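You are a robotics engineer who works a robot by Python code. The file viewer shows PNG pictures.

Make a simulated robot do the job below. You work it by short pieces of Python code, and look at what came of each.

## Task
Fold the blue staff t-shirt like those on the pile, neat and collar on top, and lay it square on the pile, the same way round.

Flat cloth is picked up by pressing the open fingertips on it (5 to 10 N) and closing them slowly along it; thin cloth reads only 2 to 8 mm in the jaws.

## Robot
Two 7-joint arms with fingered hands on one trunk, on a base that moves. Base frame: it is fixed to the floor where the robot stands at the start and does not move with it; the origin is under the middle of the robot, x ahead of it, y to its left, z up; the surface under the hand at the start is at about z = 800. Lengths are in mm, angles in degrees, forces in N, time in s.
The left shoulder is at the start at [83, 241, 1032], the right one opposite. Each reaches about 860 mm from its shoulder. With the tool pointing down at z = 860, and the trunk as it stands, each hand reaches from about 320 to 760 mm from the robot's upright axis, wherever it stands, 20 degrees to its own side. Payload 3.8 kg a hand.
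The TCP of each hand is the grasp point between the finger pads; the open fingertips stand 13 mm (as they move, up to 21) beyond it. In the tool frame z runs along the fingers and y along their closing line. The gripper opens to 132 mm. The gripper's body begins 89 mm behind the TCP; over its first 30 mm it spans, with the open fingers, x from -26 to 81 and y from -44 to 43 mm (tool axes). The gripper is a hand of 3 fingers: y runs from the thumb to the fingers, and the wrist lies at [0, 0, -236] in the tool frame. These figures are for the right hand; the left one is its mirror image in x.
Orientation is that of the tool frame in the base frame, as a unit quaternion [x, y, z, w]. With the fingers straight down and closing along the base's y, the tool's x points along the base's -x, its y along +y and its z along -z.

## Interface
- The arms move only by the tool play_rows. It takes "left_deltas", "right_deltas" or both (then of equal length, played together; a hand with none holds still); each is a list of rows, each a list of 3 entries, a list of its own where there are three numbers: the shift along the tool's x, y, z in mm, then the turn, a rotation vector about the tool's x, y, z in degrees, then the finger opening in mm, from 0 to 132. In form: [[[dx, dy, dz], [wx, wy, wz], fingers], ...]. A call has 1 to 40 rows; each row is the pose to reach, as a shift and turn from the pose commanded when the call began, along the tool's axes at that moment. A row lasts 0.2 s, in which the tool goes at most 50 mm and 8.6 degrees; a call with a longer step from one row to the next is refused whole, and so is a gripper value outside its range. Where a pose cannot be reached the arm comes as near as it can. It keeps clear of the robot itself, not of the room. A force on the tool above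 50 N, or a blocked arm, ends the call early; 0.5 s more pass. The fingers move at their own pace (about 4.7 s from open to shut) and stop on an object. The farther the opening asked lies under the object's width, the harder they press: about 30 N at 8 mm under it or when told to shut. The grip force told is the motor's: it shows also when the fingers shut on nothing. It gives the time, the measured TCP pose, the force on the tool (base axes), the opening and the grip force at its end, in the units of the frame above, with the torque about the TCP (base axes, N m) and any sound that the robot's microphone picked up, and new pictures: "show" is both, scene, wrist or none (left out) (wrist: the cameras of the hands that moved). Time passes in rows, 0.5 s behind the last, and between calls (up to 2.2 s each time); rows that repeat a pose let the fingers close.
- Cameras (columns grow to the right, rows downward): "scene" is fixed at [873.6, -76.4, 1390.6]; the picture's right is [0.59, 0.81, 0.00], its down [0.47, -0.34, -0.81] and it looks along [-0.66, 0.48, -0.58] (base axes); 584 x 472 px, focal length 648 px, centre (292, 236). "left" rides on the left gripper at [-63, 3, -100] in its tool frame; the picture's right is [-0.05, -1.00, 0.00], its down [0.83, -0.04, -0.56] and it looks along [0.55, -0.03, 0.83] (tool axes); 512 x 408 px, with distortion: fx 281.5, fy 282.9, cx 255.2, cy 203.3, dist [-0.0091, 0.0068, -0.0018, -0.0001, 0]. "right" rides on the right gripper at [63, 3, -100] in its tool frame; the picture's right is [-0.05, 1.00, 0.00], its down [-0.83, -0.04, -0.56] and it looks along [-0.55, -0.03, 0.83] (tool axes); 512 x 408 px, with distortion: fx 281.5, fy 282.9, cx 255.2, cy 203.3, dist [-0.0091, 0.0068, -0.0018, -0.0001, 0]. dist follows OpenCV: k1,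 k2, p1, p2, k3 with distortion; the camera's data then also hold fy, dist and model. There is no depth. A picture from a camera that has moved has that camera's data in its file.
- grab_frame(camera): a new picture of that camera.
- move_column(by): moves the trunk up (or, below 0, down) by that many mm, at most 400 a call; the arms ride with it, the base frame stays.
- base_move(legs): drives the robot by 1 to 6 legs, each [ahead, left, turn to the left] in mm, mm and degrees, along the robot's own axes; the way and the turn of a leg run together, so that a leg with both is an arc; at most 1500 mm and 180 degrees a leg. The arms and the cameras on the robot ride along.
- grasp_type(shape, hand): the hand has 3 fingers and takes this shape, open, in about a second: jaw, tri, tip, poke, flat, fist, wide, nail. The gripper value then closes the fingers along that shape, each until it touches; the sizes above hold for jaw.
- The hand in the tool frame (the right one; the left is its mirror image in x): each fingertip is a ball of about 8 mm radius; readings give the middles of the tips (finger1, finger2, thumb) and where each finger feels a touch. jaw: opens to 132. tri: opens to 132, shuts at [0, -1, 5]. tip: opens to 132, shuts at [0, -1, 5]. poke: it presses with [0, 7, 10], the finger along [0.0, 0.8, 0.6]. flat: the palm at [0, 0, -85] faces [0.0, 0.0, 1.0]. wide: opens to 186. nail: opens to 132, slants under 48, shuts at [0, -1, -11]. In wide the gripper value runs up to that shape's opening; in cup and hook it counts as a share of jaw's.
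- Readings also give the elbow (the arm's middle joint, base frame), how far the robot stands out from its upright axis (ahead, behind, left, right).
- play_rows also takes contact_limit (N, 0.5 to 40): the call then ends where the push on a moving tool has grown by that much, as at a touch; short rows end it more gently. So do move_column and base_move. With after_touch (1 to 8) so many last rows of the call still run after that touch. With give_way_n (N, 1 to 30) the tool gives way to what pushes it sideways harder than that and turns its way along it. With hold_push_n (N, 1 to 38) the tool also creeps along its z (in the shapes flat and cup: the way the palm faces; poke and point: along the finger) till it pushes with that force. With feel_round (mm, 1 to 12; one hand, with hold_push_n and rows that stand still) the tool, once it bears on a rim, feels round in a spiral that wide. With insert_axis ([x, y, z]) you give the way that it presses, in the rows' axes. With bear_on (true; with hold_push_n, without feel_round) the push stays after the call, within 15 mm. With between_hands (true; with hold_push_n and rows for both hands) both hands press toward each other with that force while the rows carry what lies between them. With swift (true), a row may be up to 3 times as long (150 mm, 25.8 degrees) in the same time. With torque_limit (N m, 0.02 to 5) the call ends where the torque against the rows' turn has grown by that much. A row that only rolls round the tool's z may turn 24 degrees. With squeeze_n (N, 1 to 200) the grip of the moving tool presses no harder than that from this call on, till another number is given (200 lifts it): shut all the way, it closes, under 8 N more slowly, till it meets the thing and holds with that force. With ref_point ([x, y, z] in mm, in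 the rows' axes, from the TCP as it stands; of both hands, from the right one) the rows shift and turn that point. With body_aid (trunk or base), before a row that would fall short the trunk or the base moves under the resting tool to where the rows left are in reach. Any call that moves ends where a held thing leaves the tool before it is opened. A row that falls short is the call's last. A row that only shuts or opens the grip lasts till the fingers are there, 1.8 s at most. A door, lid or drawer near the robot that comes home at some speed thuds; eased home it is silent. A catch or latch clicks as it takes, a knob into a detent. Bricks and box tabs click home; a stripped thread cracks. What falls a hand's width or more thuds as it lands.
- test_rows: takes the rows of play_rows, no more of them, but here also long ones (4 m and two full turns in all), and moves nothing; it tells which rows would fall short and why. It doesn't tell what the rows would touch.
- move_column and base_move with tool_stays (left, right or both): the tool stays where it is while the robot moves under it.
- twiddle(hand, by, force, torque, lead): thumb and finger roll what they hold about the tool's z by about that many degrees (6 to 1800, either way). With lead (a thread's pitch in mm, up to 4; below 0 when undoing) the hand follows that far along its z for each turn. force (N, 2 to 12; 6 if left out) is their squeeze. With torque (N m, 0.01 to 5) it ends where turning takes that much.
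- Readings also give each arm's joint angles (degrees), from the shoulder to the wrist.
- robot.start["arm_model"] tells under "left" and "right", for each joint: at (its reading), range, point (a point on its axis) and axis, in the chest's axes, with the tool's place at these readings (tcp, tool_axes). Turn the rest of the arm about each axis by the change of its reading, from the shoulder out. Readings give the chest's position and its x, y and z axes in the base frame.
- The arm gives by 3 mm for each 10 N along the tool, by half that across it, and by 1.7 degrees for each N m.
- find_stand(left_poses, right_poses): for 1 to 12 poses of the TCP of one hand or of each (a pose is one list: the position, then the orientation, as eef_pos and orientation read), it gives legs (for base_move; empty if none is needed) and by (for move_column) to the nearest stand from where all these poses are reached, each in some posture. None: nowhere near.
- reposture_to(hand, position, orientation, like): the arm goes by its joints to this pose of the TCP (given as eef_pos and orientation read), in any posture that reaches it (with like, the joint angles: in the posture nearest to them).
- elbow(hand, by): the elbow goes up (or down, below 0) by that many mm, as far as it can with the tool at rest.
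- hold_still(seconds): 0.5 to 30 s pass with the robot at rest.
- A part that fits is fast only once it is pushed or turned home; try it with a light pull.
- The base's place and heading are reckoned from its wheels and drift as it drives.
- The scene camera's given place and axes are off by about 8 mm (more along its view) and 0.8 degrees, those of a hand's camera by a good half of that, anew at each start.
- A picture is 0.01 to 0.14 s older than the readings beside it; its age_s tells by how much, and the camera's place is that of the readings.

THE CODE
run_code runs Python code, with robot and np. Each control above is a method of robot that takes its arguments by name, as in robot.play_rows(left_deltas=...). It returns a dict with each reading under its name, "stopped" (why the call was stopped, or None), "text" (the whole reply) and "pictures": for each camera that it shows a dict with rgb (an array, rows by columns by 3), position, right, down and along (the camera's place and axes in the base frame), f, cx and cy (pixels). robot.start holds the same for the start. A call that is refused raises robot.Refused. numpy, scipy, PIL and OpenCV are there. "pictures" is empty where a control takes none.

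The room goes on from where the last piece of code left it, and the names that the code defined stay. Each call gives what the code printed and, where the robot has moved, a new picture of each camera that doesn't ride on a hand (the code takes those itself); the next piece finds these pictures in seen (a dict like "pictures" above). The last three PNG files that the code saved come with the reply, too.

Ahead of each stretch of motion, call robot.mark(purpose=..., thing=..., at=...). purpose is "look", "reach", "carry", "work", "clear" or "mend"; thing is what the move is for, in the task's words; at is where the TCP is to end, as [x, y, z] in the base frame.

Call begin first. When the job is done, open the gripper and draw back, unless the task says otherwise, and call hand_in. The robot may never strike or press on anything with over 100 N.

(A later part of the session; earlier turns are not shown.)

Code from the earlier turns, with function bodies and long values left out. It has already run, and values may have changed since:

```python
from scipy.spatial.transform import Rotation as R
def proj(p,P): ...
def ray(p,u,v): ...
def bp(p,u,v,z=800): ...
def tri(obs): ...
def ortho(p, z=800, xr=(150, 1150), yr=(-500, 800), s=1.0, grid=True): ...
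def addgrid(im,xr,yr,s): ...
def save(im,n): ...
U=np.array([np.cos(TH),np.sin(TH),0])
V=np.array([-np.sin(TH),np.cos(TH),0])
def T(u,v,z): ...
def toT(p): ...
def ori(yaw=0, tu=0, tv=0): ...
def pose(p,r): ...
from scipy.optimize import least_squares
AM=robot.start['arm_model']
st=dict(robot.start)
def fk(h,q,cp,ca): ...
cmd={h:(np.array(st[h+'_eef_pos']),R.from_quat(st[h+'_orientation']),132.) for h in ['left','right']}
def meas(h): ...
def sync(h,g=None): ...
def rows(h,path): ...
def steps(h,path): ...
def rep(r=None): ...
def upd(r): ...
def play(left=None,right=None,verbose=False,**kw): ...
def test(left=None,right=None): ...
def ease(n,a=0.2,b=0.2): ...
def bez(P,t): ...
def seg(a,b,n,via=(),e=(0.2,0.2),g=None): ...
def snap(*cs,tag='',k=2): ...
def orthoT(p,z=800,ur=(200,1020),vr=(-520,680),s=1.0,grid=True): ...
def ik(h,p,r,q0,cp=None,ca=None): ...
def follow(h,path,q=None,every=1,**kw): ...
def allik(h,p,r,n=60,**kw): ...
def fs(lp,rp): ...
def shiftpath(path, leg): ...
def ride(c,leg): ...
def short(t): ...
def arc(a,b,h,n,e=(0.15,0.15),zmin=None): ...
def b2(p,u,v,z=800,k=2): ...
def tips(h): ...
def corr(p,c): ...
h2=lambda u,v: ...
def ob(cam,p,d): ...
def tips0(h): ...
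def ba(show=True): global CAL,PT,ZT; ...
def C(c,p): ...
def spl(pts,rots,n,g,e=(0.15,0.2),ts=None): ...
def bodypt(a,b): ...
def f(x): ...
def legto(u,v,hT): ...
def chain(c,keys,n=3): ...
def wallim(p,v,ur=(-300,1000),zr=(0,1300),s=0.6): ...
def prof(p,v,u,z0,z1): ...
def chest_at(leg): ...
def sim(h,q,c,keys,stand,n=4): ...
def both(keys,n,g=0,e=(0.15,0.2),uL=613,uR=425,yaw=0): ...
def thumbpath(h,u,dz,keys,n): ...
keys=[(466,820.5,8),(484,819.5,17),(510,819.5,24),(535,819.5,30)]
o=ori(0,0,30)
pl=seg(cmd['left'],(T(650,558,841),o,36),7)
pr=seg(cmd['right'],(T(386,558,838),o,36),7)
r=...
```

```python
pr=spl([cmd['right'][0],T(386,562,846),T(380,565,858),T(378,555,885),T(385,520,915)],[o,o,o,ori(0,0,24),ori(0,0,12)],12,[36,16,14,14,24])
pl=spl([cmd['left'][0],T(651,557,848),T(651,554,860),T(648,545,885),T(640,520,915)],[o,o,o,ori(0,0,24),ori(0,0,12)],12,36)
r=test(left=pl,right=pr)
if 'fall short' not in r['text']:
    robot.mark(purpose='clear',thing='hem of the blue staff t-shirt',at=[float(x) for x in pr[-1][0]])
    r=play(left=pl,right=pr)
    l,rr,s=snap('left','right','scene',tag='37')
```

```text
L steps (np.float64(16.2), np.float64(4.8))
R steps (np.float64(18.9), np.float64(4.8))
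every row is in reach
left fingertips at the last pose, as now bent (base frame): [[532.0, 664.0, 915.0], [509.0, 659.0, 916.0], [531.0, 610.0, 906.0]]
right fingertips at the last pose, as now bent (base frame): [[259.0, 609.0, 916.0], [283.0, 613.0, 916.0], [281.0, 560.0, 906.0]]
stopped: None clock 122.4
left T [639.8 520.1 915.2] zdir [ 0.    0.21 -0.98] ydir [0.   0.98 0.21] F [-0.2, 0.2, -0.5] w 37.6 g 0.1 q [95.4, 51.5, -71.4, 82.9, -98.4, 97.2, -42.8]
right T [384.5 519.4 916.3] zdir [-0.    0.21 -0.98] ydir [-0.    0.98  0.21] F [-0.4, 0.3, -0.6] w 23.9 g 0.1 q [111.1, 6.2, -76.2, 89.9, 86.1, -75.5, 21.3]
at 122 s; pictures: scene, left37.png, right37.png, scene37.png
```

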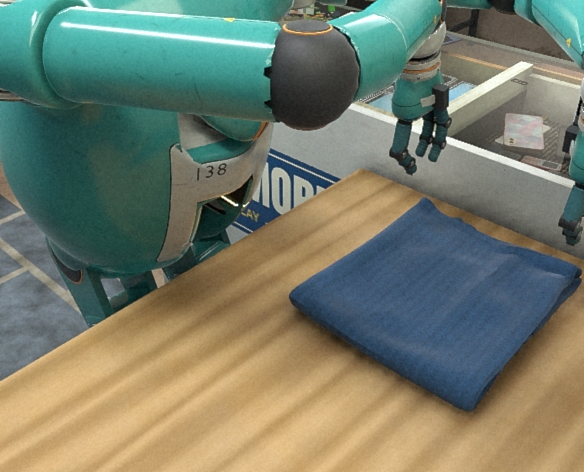

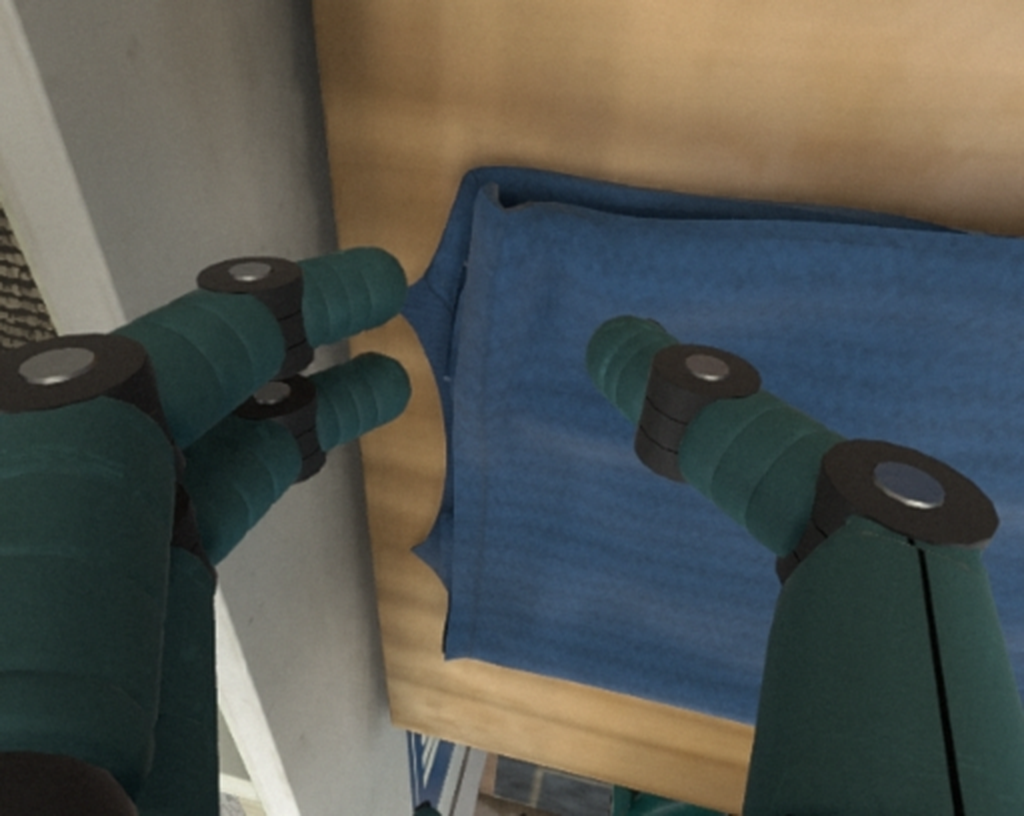

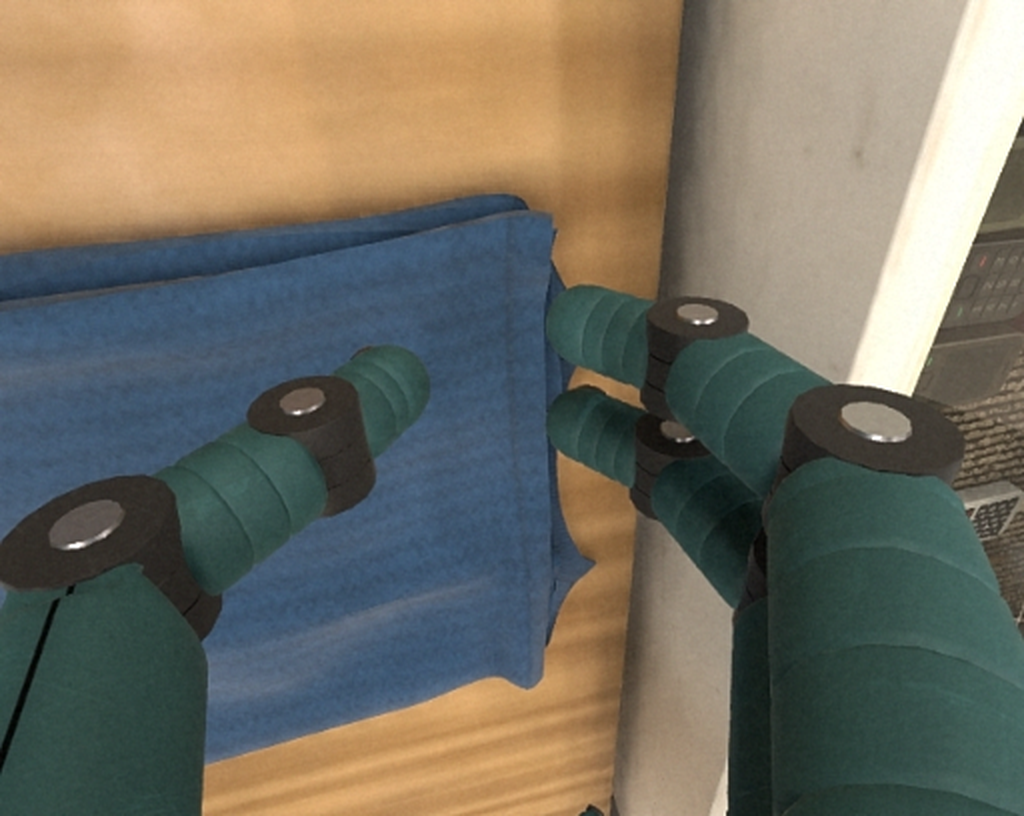

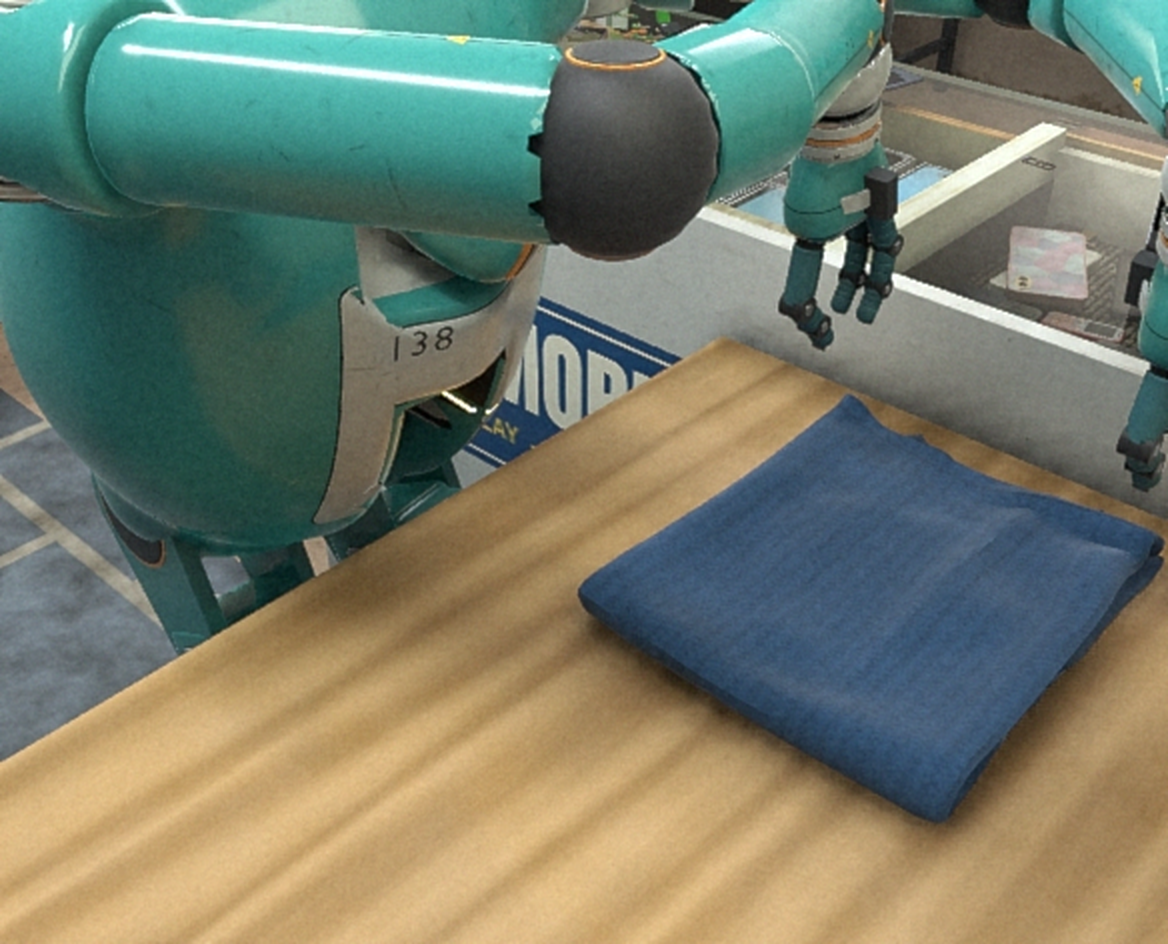

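```python
o=ori(0,0,7)
pl=seg(cmd['left'],(T(611,246,872),o,38),11,via=[T(620,300,920)]); pr=seg(cmd['right'],(T(421,246,872),o,38),11,via=[T(415,300,920)])
r=test(left=pl,right=pr)
if 'fall short' not in r['text']:
    robot.mark(purpose='reach',thing='folded edge of the blue staff t-shirt',at=[float(x) for x in pr[-1][0]])
    r=play(left=pl,right=pr)
    l,rr,s=snap('left','right','scene',tag='38')
    save(np.hstack([orthoT(C('left',l),811,(340,720),(150,450),2.4),orthoT(C('right',rr),811,(340,720),(150,450),2.4)]),'a.png')
    print(toT(st['left_elbow']).round(),toT(st['right_elbow']).round())
```

```text
L steps (np.float64(44.1), np.float64(0.6))
R steps (np.float64(44.3), np.float64(0.6))
every row is in reach
left fingertips at the last pose, as now bent (base frame): [[557.0, 389.0, 869.0], [534.0, 384.0, 870.0], [556.0, 335.0, 865.0]]
right fingertips at the last pose, as now bent (base frame): [[349.0, 341.0, 870.0], [373.0, 346.0, 870.0], [369.0, 303.0, 866.0]]
stopped: None clock 125.1
left T [611.  245.6 871.5] zdir [ 0.    0.13 -0.99] ydir [0.   0.99 0.13] F [-0.2, 0.4, 0.3] w 37.8 g 0.1 q [101.2, 15.0, -73.3, 63.3, -99.2, 93.9, -25.5]
right T [421.4 245.1 872.4] zdir [ 0.    0.13 -0.99] ydir [-0.    0.99  0.13] F [-0.2, 0.3, -0.4] w 36.3 g 0.0 q [97.1, 50.6, -81.9, 131.3, 80.9, -74.0, 16.6]
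[ 456.  472. 1123.] [ 474.  -76. 1157.]
at 125 s; pictures: scene, right38.png, scene38.png, a.png
```

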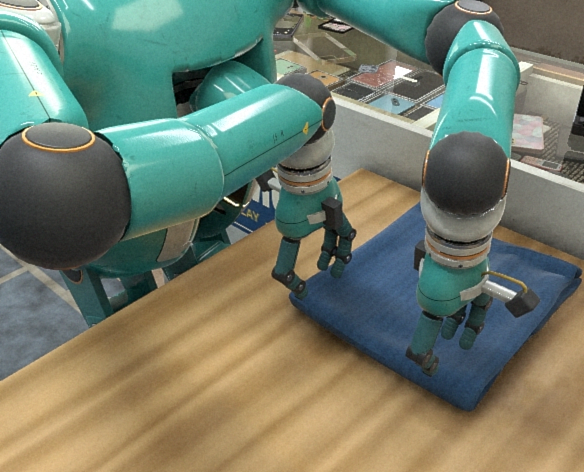

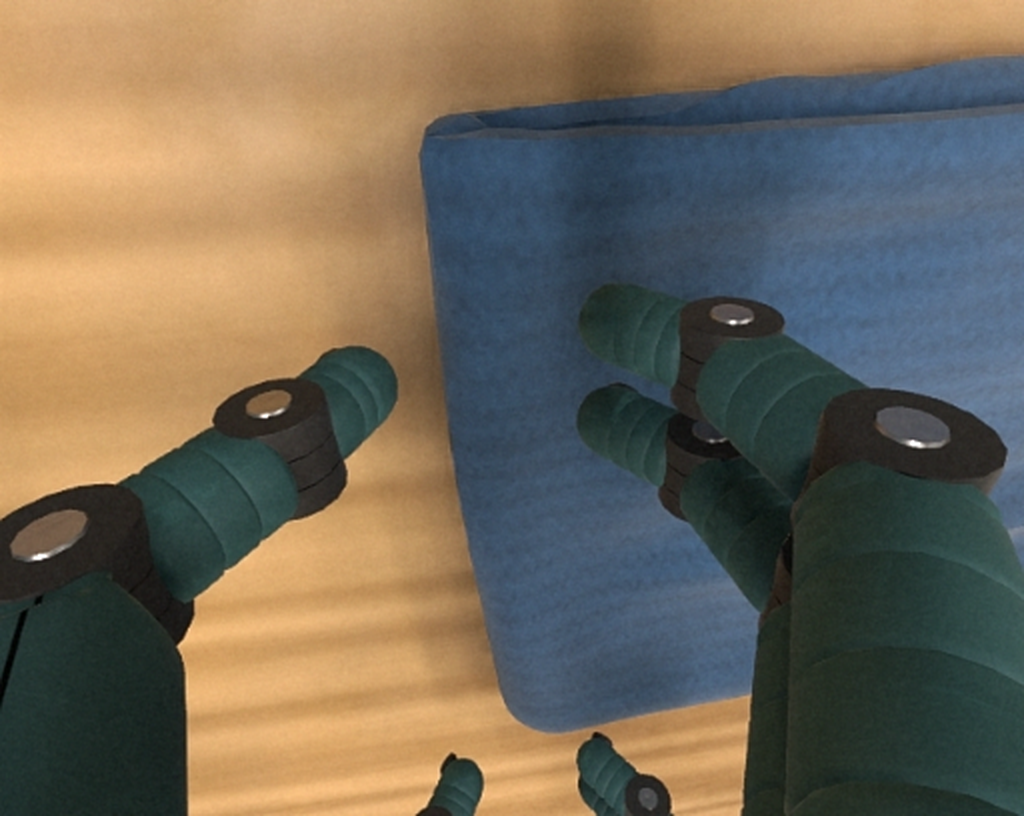

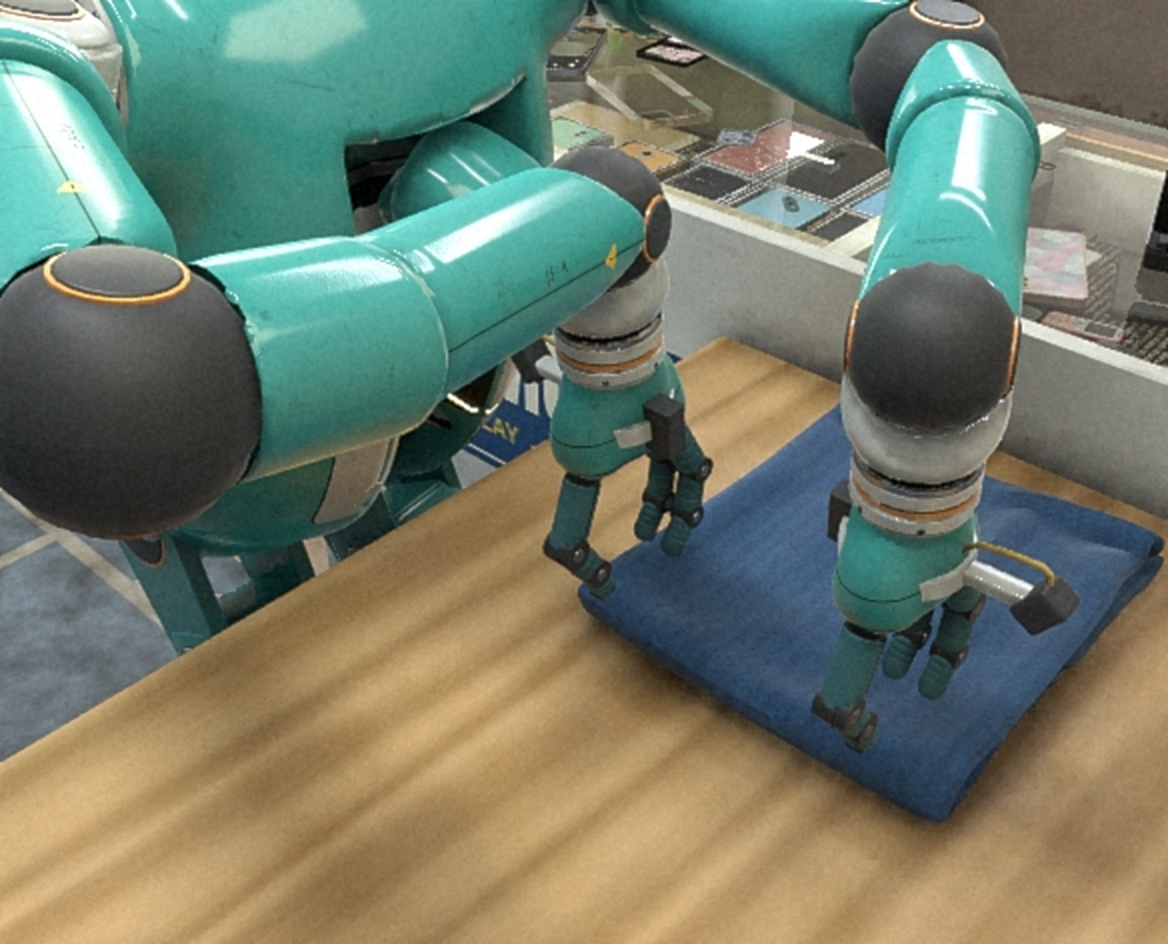

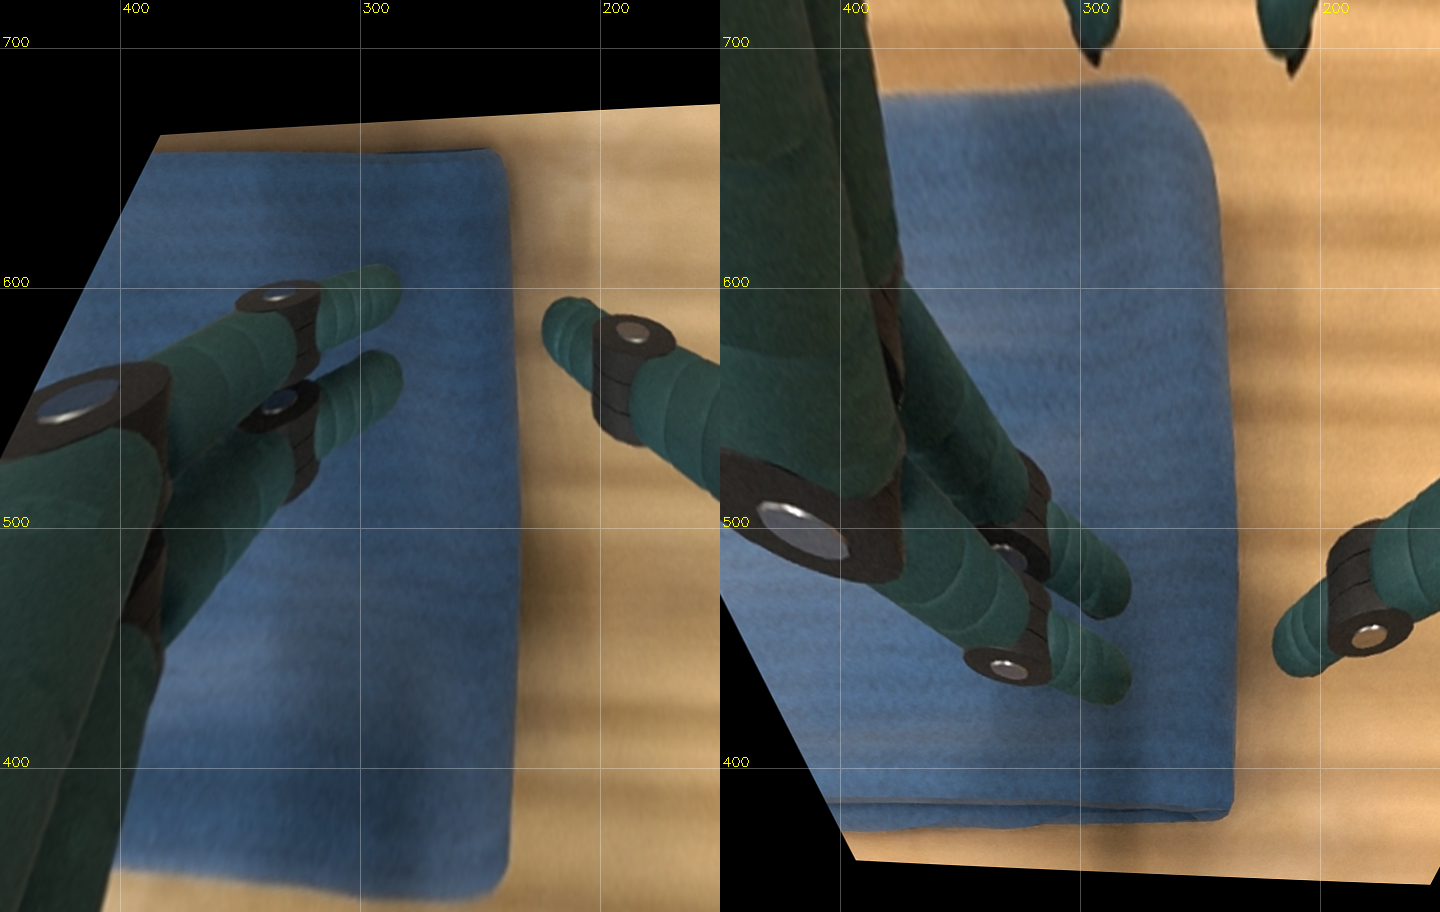

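```python
def pair(c,th,tilt,half=94.5):
    Rz=R.from_euler('z',th,degrees=True); r=Rz*ori(0,0,tilt); d=Rz.apply(U)*half
    return (T(*c)+d,r,0),(T(*c)-d,r,0)
def pairpath(keys,n,e=(0.15,0.15),ts=None,half=94.5,g=0):
    from scipy.interpolate import CubicSpline
    K=np.array(keys,float); cs=CubicSpline(np.linspace(0,1,len(K)) if ts is None else ts,K,bc_type='natural')
    out=[pair(k[:3],k[3],k[4],half) for k in cs(np.minimum(ease(n,*e),1))]
    return [(o[0][0],o[0][1],g) for o in out],[(o[1][0],o[1][1],g) for o in out]
KA=[(518.5,266,822,0,2),(518,245,900,6,2),(530,212,995,28,-8),(575,195,1090,60,-22),(640,205,1165,92,-33),(690,225,1190,114,-38)]
pl,pr=pairpath(KA,30)
r=test(left=seg(cmd['left'],pl[0],2)+pl,right=seg(cmd['right'],pr[0],2)+pr)
def trace(h,path,q,stand=None,every=5):
    kw=chest_at(legto(*stand)) if stand else dict(cp=np.array(st['chest position']),ca=st['chest axes'])
    for i,(p,r,g) in enumerate(path):
        q,e=ik(h,p,r,q,**kw)
        if i%every==0 or i==len(path)-1:
            pts=fk(h,q,kw['cp'],kw['ca'])[2]; print(h,i,toT(p).round(),q.round(),round(e,1),'elb',toT(pts[3]).round(),'wr',toT(pts[5]).round())
    return q
qL=trace('left',pl,st['left_joint angles']); qR=trace('right',pr,st['right_joint angles'])
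F=(95,-10,-20); leg=legto(*F); a,b=ride(pl[-1],leg),ride(pr[-1],leg); c=toT((a[0]+b[0])/2); print(c)
KC=[(*c,90,-38),(720,-290,1185,90,-40),(790,-290,1165,90,-40),(740,-290,1090,90,-40),(650,-290,1000,90,-40),(560,-290,915,90,-40),(495,-290,860,90,-40)]
pl2,pr2=pairpath(KC,30)
trace('left',pl2,qL,F); trace('right',pr2,qR,F)
```

```text
L steps (np.float64(25.9), np.float64(7.1))
R steps (np.float64(28.6), np.float64(7.1))
every row is in reach
left fingertips at the last pose, as now bent (base frame): [[557.0, 432.0, 1169.0], [571.0, 413.0, 1170.0], [597.0, 446.0, 1203.0]]
right fingertips at the last pose, as now bent (base frame): [[680.0, 258.0, 1171.0], [666.0, 278.0, 1171.0], [707.0, 292.0, 1205.0]]
left 0 [613. 266. 824.] [  95.   20.  -74.   68. -101.   87.  -27.] 0.0 elb [ 454.  508. 1092.] wr [ 613.  257. 1060.]
left 5 [612. 257. 879.] [ 99.  20. -71.  69. -98.  92. -22.] 0.0 elb [ 458.  502. 1121.] wr [ 613.  246. 1115.]
left 10 [613. 254. 967.] [103.  26. -63.  75. -93.  95.  -3.] 0.0 elb [ 460.  528. 1158.] wr [ 606.  271. 1203.]
left 15 [ 619.  269. 1062.] [106.  36. -56.  89. -95.  93.  31.] 0.0 elb [ 452.  577. 1193.] wr [ 564.  316. 1287.]
left 20 [ 632.  293. 1145.] [ 114.   39.  -56.   94. -104.   99.   66.] 0.0 elb [ 443.  579. 1242.] wr [ 515.  309. 1350.]
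left 25 [ 646.  308. 1185.] [ 122.   34.  -60.   87. -111.  109.   85.] 0.0 elb [ 439.  539. 1275.] wr [ 511.  267. 1374.]
left 29 [ 652.  311. 1190.] [ 124.   31.  -62.   83. -112.  112.   90.] 0.0 elb [ 439.  524. 1280.] wr [ 519.  252. 1376.]
right 0 [424. 265. 824.] [ 96.  41. -87. 123.  77. -76.  18.] 0.0 elb [ 487.  -28. 1128.] wr [ 424.  257. 1060.]
right 5 [423. 246. 879.] [100.  47. -82. 129.  85. -78.  14.] 0.0 elb [ 482.  -54. 1165.] wr [ 424.  235. 1115.]
right 10 [435. 188. 967.] [109.  57. -76. 131. 100. -88.  -9.] 0.0 elb [ 460.  -91. 1228.] wr [ 429.  205. 1203.]
right 15 [ 497.  125. 1062.] [ 117.   67.  -71.  128.  101. -102.  -49.] 0.0 elb [ 426. -127. 1274.] wr [ 442.  172. 1287.]
right 20 [ 606.  106. 1145.] [118.  74. -67. 116.  88. -96. -99.] 0.0 elb [ 400. -156. 1283.] wr [ 489.  122. 1350.]
right 25 [ 701.  127. 1185.] [ 115.   71.  -64.   98.   86.  -81. -137.] 0.0 elb [ 412. -148. 1272.] wr [ 566.   86. 1375.]
right 29 [ 728.  139. 1190.] [ 114.   69.  -63.   91.   88.  -78. -148.] 0.0 elb [ 422. -138. 1266.] wr [ 595.   79. 1376.]
[ 619.20183061 -289.7341895  1190.        ]
left 0 [ 623. -195. 1190.] [ 124.   31.  -62.   82. -112.  111.   89.] 0.0 elb [ 512.   86. 1280.] wr [ 477. -195. 1376.]
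left 5 [ 709. -195. 1186.] [ 122.   31.  -65.   68. -118.  101.   77.] 0.0 elb [ 515.   85. 1272.] wr [ 558. -196. 1367.]
left 10 [ 790. -195. 1162.] [ 121.   26.  -68.   47. -120.   90.   64.] 0.0 elb [ 510.   60. 1256.] wr [ 639. -196. 1343.]
left 15 [ 720. -196. 1069.] [ 111.   32.  -70.   77. -124.   95.   85.] 0.0 elb [ 536.   99. 1210.] wr [ 568. -196. 1250.]
left 20 [ 612. -195.  963.] [ 103.   28.  -74.   98. -129.  102.  107.] 0.0 elb [ 537.   93. 1152.] wr [ 460. -196. 1144.]
left 25 [ 520. -196.  881.] [  96.   19.  -81.  105. -135.  108.  122.] 0.0 elb [ 518.   61. 1095.] wr [ 369. -196. 1062.]
left 29 [ 495. -195.  860.] [  94.   16.  -83.  105. -137.  109.  126.] 0.0 elb [ 509.   50. 1079.] wr [ 343. -196. 1041.]
right 0 [ 623. -384. 1190.] [ 114.   68.  -63.   90.   88.  -77. -149.] 0.0 elb [ 229. -510. 1265.] wr [ 477. -384. 1376.]
right 5 [ 709. -384. 1186.] [ 115.   54.  -65.   68.   85.  -73. -158.] 0.0 elb [ 290. -464. 1260.] wr [ 558. -384. 1367.]
right 10 [ 790. -384. 1162.] [ 118.   39.  -74.   40.   90.  -65. -170.] 8.5 elb [ 344. -393. 1257.] wr [ 631. -379. 1339.]
right 15 [ 720. -385. 1069.] [ 109.   56.  -77.   76.   82.  -58. -151.] 0.0 elb [ 286. -481. 1225.] wr [ 568. -384. 1250.]
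right 20 [ 612. -384.  963.] [  96.   71.  -80.  108.   64.  -51. -129.] 0.0 elb [ 209. -539. 1193.] wr [ 460. -384. 1144.]
right 25 [ 520. -385.  881.] [  83.   80.  -81.  124.   43.  -47. -114.] 0.0 elb [ 151. -563. 1163.] wr [ 368. -384. 1062.]
right 29 [ 495. -384.  860.] [  78.   81.  -82.  128.   36.  -47. -110.] 0.0 elb [ 135. -567. 1155.] wr [ 343. -384. 1041.]
at 125 s; pictures: scene
```

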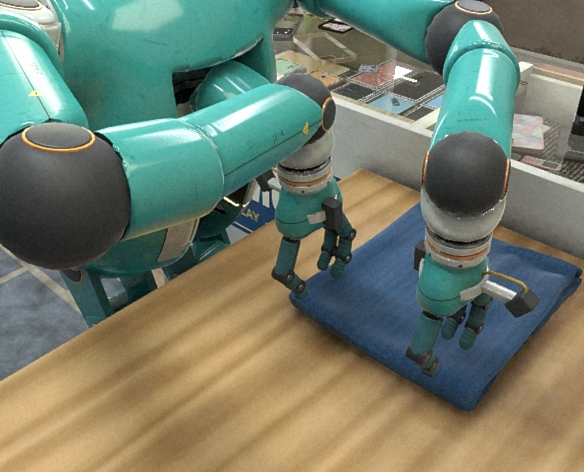

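```python
def ikE(h,p,r,q0,kw,vmin=-400):
    rg=np.array(AM[h]['range']); q0=np.clip(np.array(q0,float),rg[:,0]+2.1,rg[:,1]-2.1)
    def f(q):
        a,b,pts=fk(h,q,kw['cp'],kw['ca'])
        return np.r_[a-p,300*(R.from_matrix(b)*r.inv()).as_rotvec(),0.02*(q-q0),0.2*min(0,pts[3]@V-vmin)]
    s=least_squares(f,q0,bounds=(rg[:,0]+2,rg[:,1]-2)); return s.x,np.linalg.norm(s.fun[:6])
for F in [(95,-10,-20),(100,30,-15),(100,0,-10),(100,-40,-5),(60,-60,0)]:
    print('---',F)
    kw=chest_at(legto(*F)); q=qR
    KC=[(620,-290,1190,90,-38),(720,-290,1185,90,-40),(795,-290,1165,90,-40),(740,-290,1090,90,-40),(650,-290,1000,90,-40),(560,-290,915,90,-40),(495,-290,860,90,-40)]
    pl2,pr2=pairpath(KC,25,e=(0,0))
    for i,(p,r,g) in enumerate(pr2):
        q,e=ikE('right',p,r,q,kw)
        if i%8==0: print('R',toT(p).round(),q.round(),round(e,1),toT(fk('right',q,kw['cp'],kw['ca'])[2][3]).round())
    trace('left',pl2,qL,F,every=8)
```

```text
--- (95, -10, -20)
R [ 644. -384. 1189.] [ 162.   55. -145.   85.  141.  -38. -170.] 0.0 [ 201. -401. 1422.]
R [ 794. -384. 1156.] [ 118.   39.  -74.   40.   90.  -64. -170.] 9.9 [ 345. -391. 1254.]
R [ 643. -384.  993.] [ 144.   53. -145.   99.   87.  -14. -121.] 1.1 [ 259. -427. 1357.]
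R [ 495. -384.  860.] [ 128.   66. -145.  126.    9.  -33.  -60.] 4.0 [ 226. -503. 1287.]
left 0 [ 644. -196. 1189.] [ 123.   32.  -63.   79. -114.  109.   86.] 0.0 elb [ 513.   87. 1278.] wr [ 496. -196. 1374.]
left 8 [ 794. -196. 1156.] [ 121.   26.  -68.   46. -121.   89.   63.] 0.0 elb [ 510.   59. 1254.] wr [ 643. -196. 1337.]
left 16 [ 643. -195.  993.] [ 105.   30.  -73.   93. -127.  100.  101.] 0.0 elb [ 539.   99. 1169.] wr [ 491. -196. 1174.]
left 24 [ 495. -195.  860.] [  94.   16.  -83.  105. -137.  109.  126.] 0.0 elb [ 509.   50. 1079.] wr [ 343. -196. 1041.]
--- (100, 30, -15)
R [ 644. -384. 1189.] [ 163.   67. -145.   88.  130.  -42. -168.] 0.2 [ 199. -405. 1404.]
R [ 794. -384. 1156.] [ 115.   51.  -73.   48.   90.  -65. -170.] 8.9 [ 348. -391. 1252.]
R [ 643. -384.  993.] [ 143.   67. -145.  102.   86.  -18. -129.] 1.1 [ 249. -433. 1342.]
R [ 495. -384.  860.] [ 125.   84. -145.  127.   12.  -29.  -75.] 2.4 [ 190. -500. 1268.]
left 0 [ 644. -196. 1189.] [ 128.   18.  -64.   63. -115.  104.   81.] 0.0 elb [ 475.   89. 1283.] wr [ 496. -196. 1374.]
left 8 [ 794. -196. 1156.] [ 130.    3.  -82.   11. -104.   77.   51.] 10.6 elb [ 433.   20. 1254.] wr [ 634. -186. 1333.]
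left 16 [ 643. -195.  993.] [ 120.   19.  -89.   78. -113.   85.  103.] 0.0 elb [ 497.   98. 1230.] wr [ 491. -196. 1174.]
left 24 [ 495. -195.  860.] [ 113.    5.  -96.   92. -121.   92.  131.] 0.0 elb [ 473.   47. 1159.] wr [ 343. -196. 1041.]
--- (100, 0, -10)
R [ 644. -384. 1189.] [ 167.   74. -145.   95.  119.  -45. -156.] 1.9 [ 207. -448. 1399.]
R [ 794. -384. 1156.] [ 135.   56. -121.   57.  124.  -49. -170.] 0.1 [ 344. -401. 1328.]
R [ 643. -384.  993.] [ 145.   74. -145.  109.   72.  -24. -115.] 2.6 [ 260. -471. 1339.]
R [ 495. -384.  860.] [ 124.   89. -145.  134.   11.  -37.  -74.] 3.6 [ 211. -532. 1261.]
left 0 [ 644. -196. 1189.] [ 128.   17.  -63.   65. -115.  102.   80.] 0.0 elb [ 467.   88. 1283.] wr [ 496. -196. 1374.]
left 8 [ 794. -196. 1156.] [ 131.    1.  -81.   11. -103.   76.   49.] 9.8 elb [ 424.    9. 1254.] wr [ 635. -187. 1333.]
left 16 [ 643. -195.  993.] [ 121.   18.  -89.   80. -114.   83.  102.] 0.0 elb [ 487.   98. 1233.] wr [ 491. -196. 1174.]
left 24 [ 495. -195.  860.] [ 113.    5.  -97.   96. -123.   91.  130.] 0.0 elb [ 469.   47. 1162.] wr [ 343. -196. 1041.]
--- (100, -40, -5)
R [ 644. -384. 1189.] [ 168.   80. -140.  102.  107.  -52. -144.] 5.0 [ 227. -501. 1383.]
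R [ 794. -384. 1156.] [ 148.   56. -145.   68.  138.  -39. -168.] 0.3 [ 347. -408. 1375.]
R [ 643. -384.  993.] [ 147.   78. -145.  116.   63.  -31. -104.] 4.7 [ 280. -510. 1337.]
R [ 495. -384.  860.] [ 122.   89. -145.  141.    9.  -47.  -69.] 6.0 [ 254. -563. 1256.]
left 0 [ 644. -196. 1189.] [ 128.   19.  -62.   70. -114.  102.   79.] 0.0 elb [ 461.   87. 1282.] wr [ 496. -196. 1374.]
left 8 [ 794. -196. 1156.] [ 131.   -0.  -75.   11. -107.   75.   45.] 4.7 elb [ 416.   -9. 1255.] wr [ 639. -192. 1335.]
left 16 [ 643. -195.  993.] [ 117.   19.  -83.   85. -119.   86.   99.] 0.0 elb [ 484.  101. 1214.] wr [ 491. -196. 1174.]
left 24 [ 495. -195.  860.] [ 108.    7.  -93.  102. -129.   95.  127.] 0.0 elb [ 471.   57. 1137.] wr [ 343. -196. 1041.]
--- (60, -60, 0)
R [ 644. -384. 1189.] [ 168.   79. -143.   98.  107.  -52. -142.] 5.8 [ 230. -504. 1386.]
R [ 794. -384. 1156.] [ 145.   56. -145.   62.  138.  -41. -168.] 0.4 [ 346. -410. 1363.]
R [ 643. -384.  993.] [ 146.   79. -145.  113.   65.  -32. -104.] 5.1 [ 281. -515. 1333.]
R [ 495. -384.  860.] [ 122.   88. -145.  139.   11.  -49.  -66.] 7.3 [ 266. -563. 1259.]
left 0 [ 644. -196. 1189.] [ 129.   14.  -63.   58. -115.   95.   69.] 0.0 elb [ 401.   72. 1280.] wr [ 496. -196. 1374.]
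left 8 [ 794. -196. 1156.] [131.  -1. -87.  11. -93.  67.  42.] 35.3 elb [ 372.   -4. 1248.] wr [ 610. -170. 1322.]
left 16 [ 643. -195.  993.] [ 128.   15.  -98.   75. -106.   69.   95.] 0.0 elb [ 411.   80. 1259.] wr [ 491. -196. 1174.]
left 24 [ 495. -195.  860.] [ 122.    6. -105.   98. -120.   76.  128.] 0.0 elb [ 409.   44. 1208.] wr [ 343. -196. 1041.]
at 125 s; pictures: none, as the robot has not moved
```

```python
def run(h,path,q,stand):
    kw=chest_at(legto(*stand)); out=[]
    for p,r,g in path:
        q,e=ik(h,p,r,q,**kw); out.append((q,e,toT(fk(h,q,kw['cp'],kw['ca'])[2][3])))
    return out
for t0,t1,F in [(-55,-10,(50,15,-20)),(-55,-5,(60,30,-22)),(-60,-5,(60,40,-26)),(-60,0,(70,60,-28)),(-65,0,(50,50,-28)),(-70,0,(40,50,-28))]:
    KC=[(720,-290,1190,90,t0),(785,-290,1175,90,t0),(735,-290,1095,90,t0*.8+t1*.2),(650,-290,1005,90,t0*.5+t1*.5),(560,-290,915,90,t0*.2+t1*.8),(495,-290,860,90,t1)]
    pl2,pr2=pairpath(KC,20,e=(0,0))
    a=run('right',pr2,qR,F); b=run('left',pl2,qL,F)
    print(t0,t1,F,'err',round(max(o[1] for o in a),1),round(max(o[1] for o in b),1),'elbow v',[int(o[2][1]) for o in a[::2]+a[-1:]],'q7',[int(o[0][6]) for o in a[::4]],'q6',[int(o[0][5]) for o in a[::4]],'q4',int(min(o[0][3] for o in a)),int(min(o[0][3] for o in b)),'Lq6',int(max(o[0][5] for o in b)))
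```

```text
-55 -10 (50, 15, -20) err 7.0 0.0 elbow v [-426, -389, -385, -408, -436, -455, -470, -482, -490, -496, -498] q7 [-162, -169, -160, -153, -149] q6 [-53, -47, -51, -57, -61] q4 41 43 Lq6 93
-55 -5 (60, 30, -22) err 11.7 0.0 elbow v [-414, -381, -378, -394, -420, -438, -452, -463, -471, -476, -478] q7 [-165, -169, -164, -158, -155] q6 [-53, -46, -54, -61, -66] q4 43 45 Lq6 94
-60 -5 (60, 40, -26) err 15.5 0.0 elbow v [-402, -371, -367, -383, -405, -422, -435, -445, -452, -457, -458] q7 [-167, -169, -167, -161, -159] q6 [-46, -39, -49, -59, -65] q4 42 56 Lq6 95
-60 0 (70, 60, -28) err 22.8 0.0 elbow v [-384, -359, -355, -369, -386, -399, -411, -420, -426, -429, -431] q7 [-169, -169, -169, -168, -165] q6 [-40, -38, -51, -65, -73] q4 43 56 Lq6 96
-65 0 (50, 50, -28) err 21.1 0.0 elbow v [-386, -357, -353, -368, -385, -398, -409, -416, -421, -424, -425] q7 [-169, -169, -169, -168, -166] q6 [-37, -32, -46, -61, -71] q4 40 58 Lq6 95
-70 0 (40, 50, -28) err 18.7 0.0 elbow v [-388, -355, -351, -367, -385, -398, -407, -412, -415, -416, -417] q7 [-167, -169, -169, -168, -167] q6 [-32, -25, -41, -58, -70] q4 39 59 Lq6 94
at 125 s; pictures: none, as the robot has not moved
```

```python
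Rz=lambda a:R.from_euler('z',a,degrees=True)
oL,oR=ori(0,0,7),Rz(-12)*ori(0,0,7)
a=(T(613,251,827),oL,38); b=(T(426,249,825),oR,38)
pl=seg(cmd['left'],a,5,e=(0.2,0.4),g=38); pr=seg(cmd['right'],b,5,e=(0.2,0.4),g=38)
robot.mark(purpose='reach',thing='folded edge of the blue staff t-shirt',at=[float(x) for x in T(426,249,817)])
r=play(left=pl,right=pr); tq={h:np.array(st[h+'_ft_torque']) for h in cmd}
r=play(left=[a]*8,right=[b]*8,hold_push_n=6)
for h in cmd: print(h,toT(np.array(st[h+'_ft_torque'])-tq[h]).round(2),[toT(t).round(1) for t in tips(h)])
l,rr,s=snap('left','right','scene',tag='39')
```

```text
stopped: None clock 126.5
left T [612.8 250.7 826.5] zdir [ 0.    0.13 -0.99] ydir [0.   0.99 0.13] F [-0.3, 0.0, 0.2] w 37.8 g 0.1 q [97.6, 13.8, -75.8, 61.1, -101.5, 89.8, -26.9]
right T [425.9 248.6 826.1] zdir [ 0.02  0.12 -0.99] ydir [0.2  0.97 0.12] F [0.1, 0.5, -0.2] w 36.3 g 0.1 q [91.9, 47.0, -85.2, 128.4, 72.2, -73.5, 29.4]
stopped: None clock 128.5
left T [612.6 251.7 818. ] zdir [ 0.    0.13 -0.99] ydir [0.   0.99 0.13] F [-0.3, -0.7, 5.5] w 37.8 g 0.0 q [96.9, 13.3, -76.3, 60.4, -102.0, 89.1, -27.1]
right T [426.  249.3 815.9] zdir [ 0.03  0.12 -0.99] ydir [0.2  0.97 0.13] F [0.4, -0.8, 5.0] w 37.0 g 0.0 q [90.7, 46.6, -85.9, 127.6, 70.5, -72.9, 29.1]
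left [0.14 0.03 0.03] [array([625.2, 279.2, 817.1]), array([600.6, 278.7, 817.1]), array([613.1, 225.1, 810.5])]
right [ 0.15 -0.03  0.  ] [array([418.9, 277.3, 814. ]), array([443.6, 273.1, 814.9]), array([420.4, 224. , 808.1])]
at 129 s; pictures: scene, left39.png, right39.png, scene39.png
```

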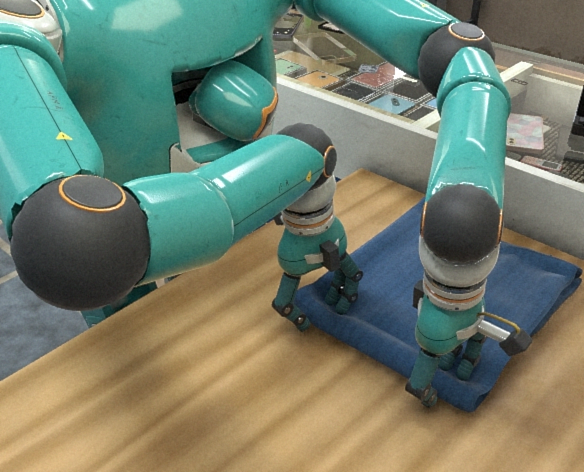

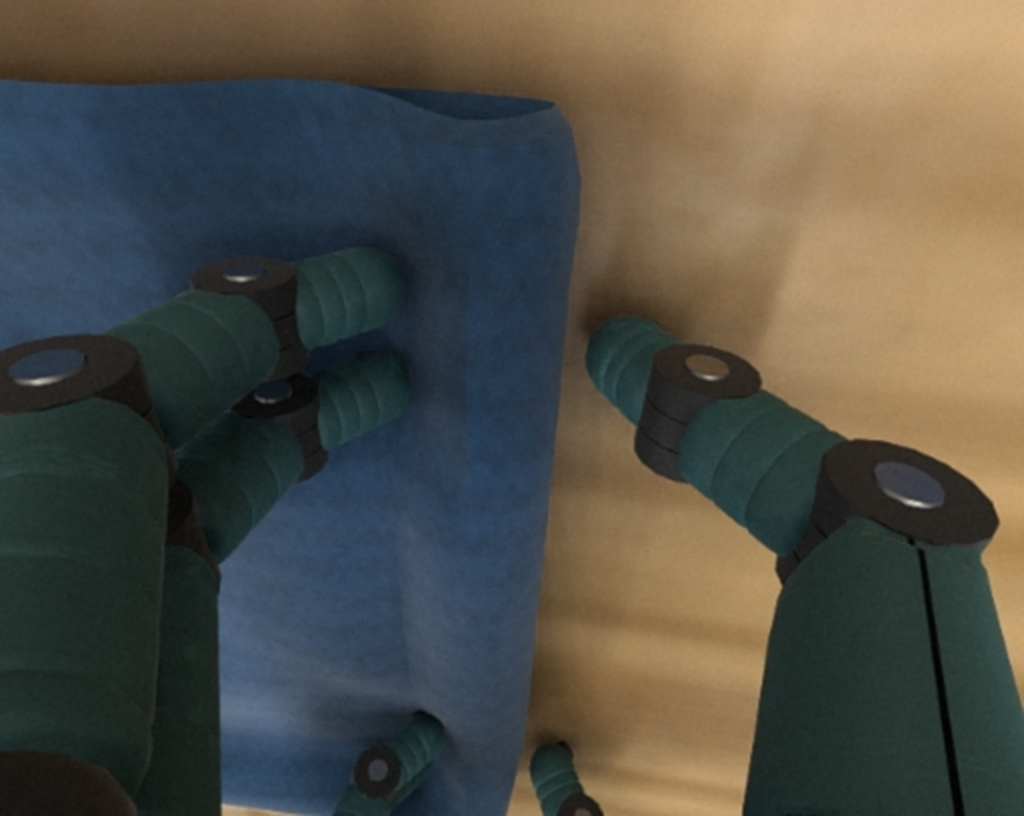

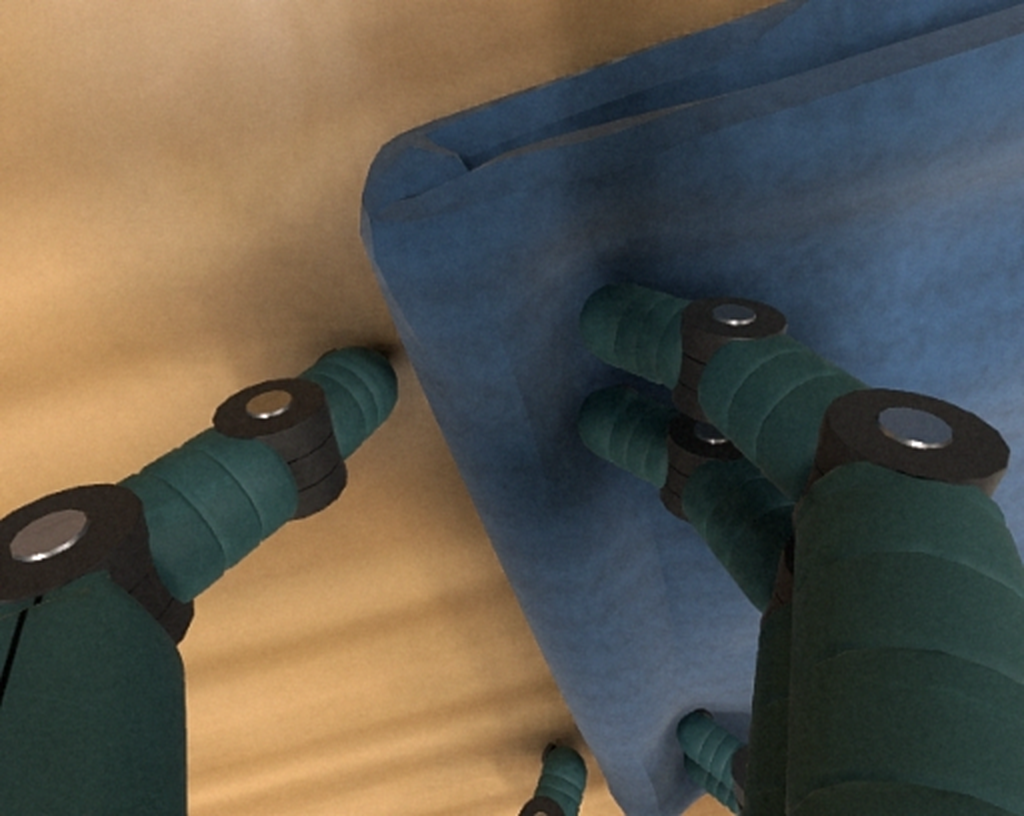

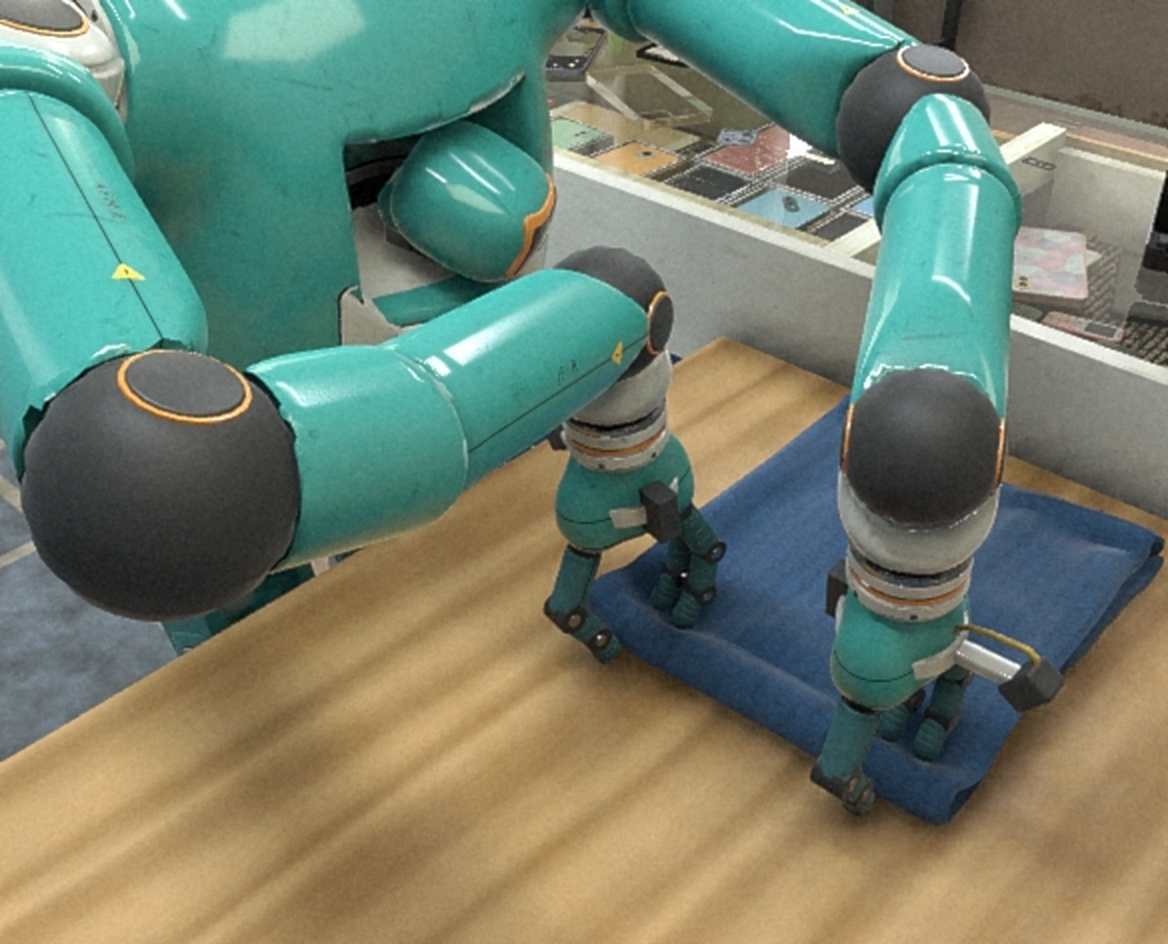

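```python
gs=(34,30,26,22,18,14,10,5,0); tl=(7.5,8,8,7.5,6.5,5.5,4.5,4,4)
def scoop(h,yaw):
    p0=cmd[h][0]; r0=Rz(yaw)*ori(0,0,7); anchor=p0+r0.apply([0,27,5]); out=[]
    for g,t in zip(gs,tl):
        r=Rz(yaw)*ori(0,0,t); out.append((anchor-r.apply([0,max(g/2+8,11),5]),r,g))
    return out
pl,pr=scoop('left',0),scoop('right',-12)
robot.mark(purpose='work',thing='pinch the folded edge of the blue staff t-shirt',at=[float(x) for x in pr[-1][0]])
r=play(left=pl,right=pr,hold_push_n=6,squeeze_n=20)
for h in cmd: print(h,st[h+'_fingertips'])
l,rr,s=snap('left','right','scene',tag='40')
```

```text
stopped: None clock 130.8
left T [612.4 267.2 818.4] zdir [-0.    0.06 -1.  ] ydir [0.   1.   0.06] F [-0.6, -1.9, 6.0] w 16.2 g 20.1 q [94.9, 18.7, -74.8, 66.4, -101.3, 87.0, -27.0]
right T [429.6 265.5 816.5] zdir [ 0.01  0.07 -1.  ] ydir [0.21 0.98 0.07] F [0.5, -2.5, 7.8] w 13.9 g 20.0 q [92.6, 41.6, -85.7, 122.9, 73.8, -75.8, 29.2]
left [[-11.7, 12.8, 3.0], [12.0, 12.2, 3.2], [0.7, -11.1, 0.7]]
right [[11.8, 10.7, 3.8], [-12.3, 11.9, 2.9], [-0.6, -7.6, 1.6]]
at 131 s; pictures: scene, left40.png, right40.png, scene40.png
```

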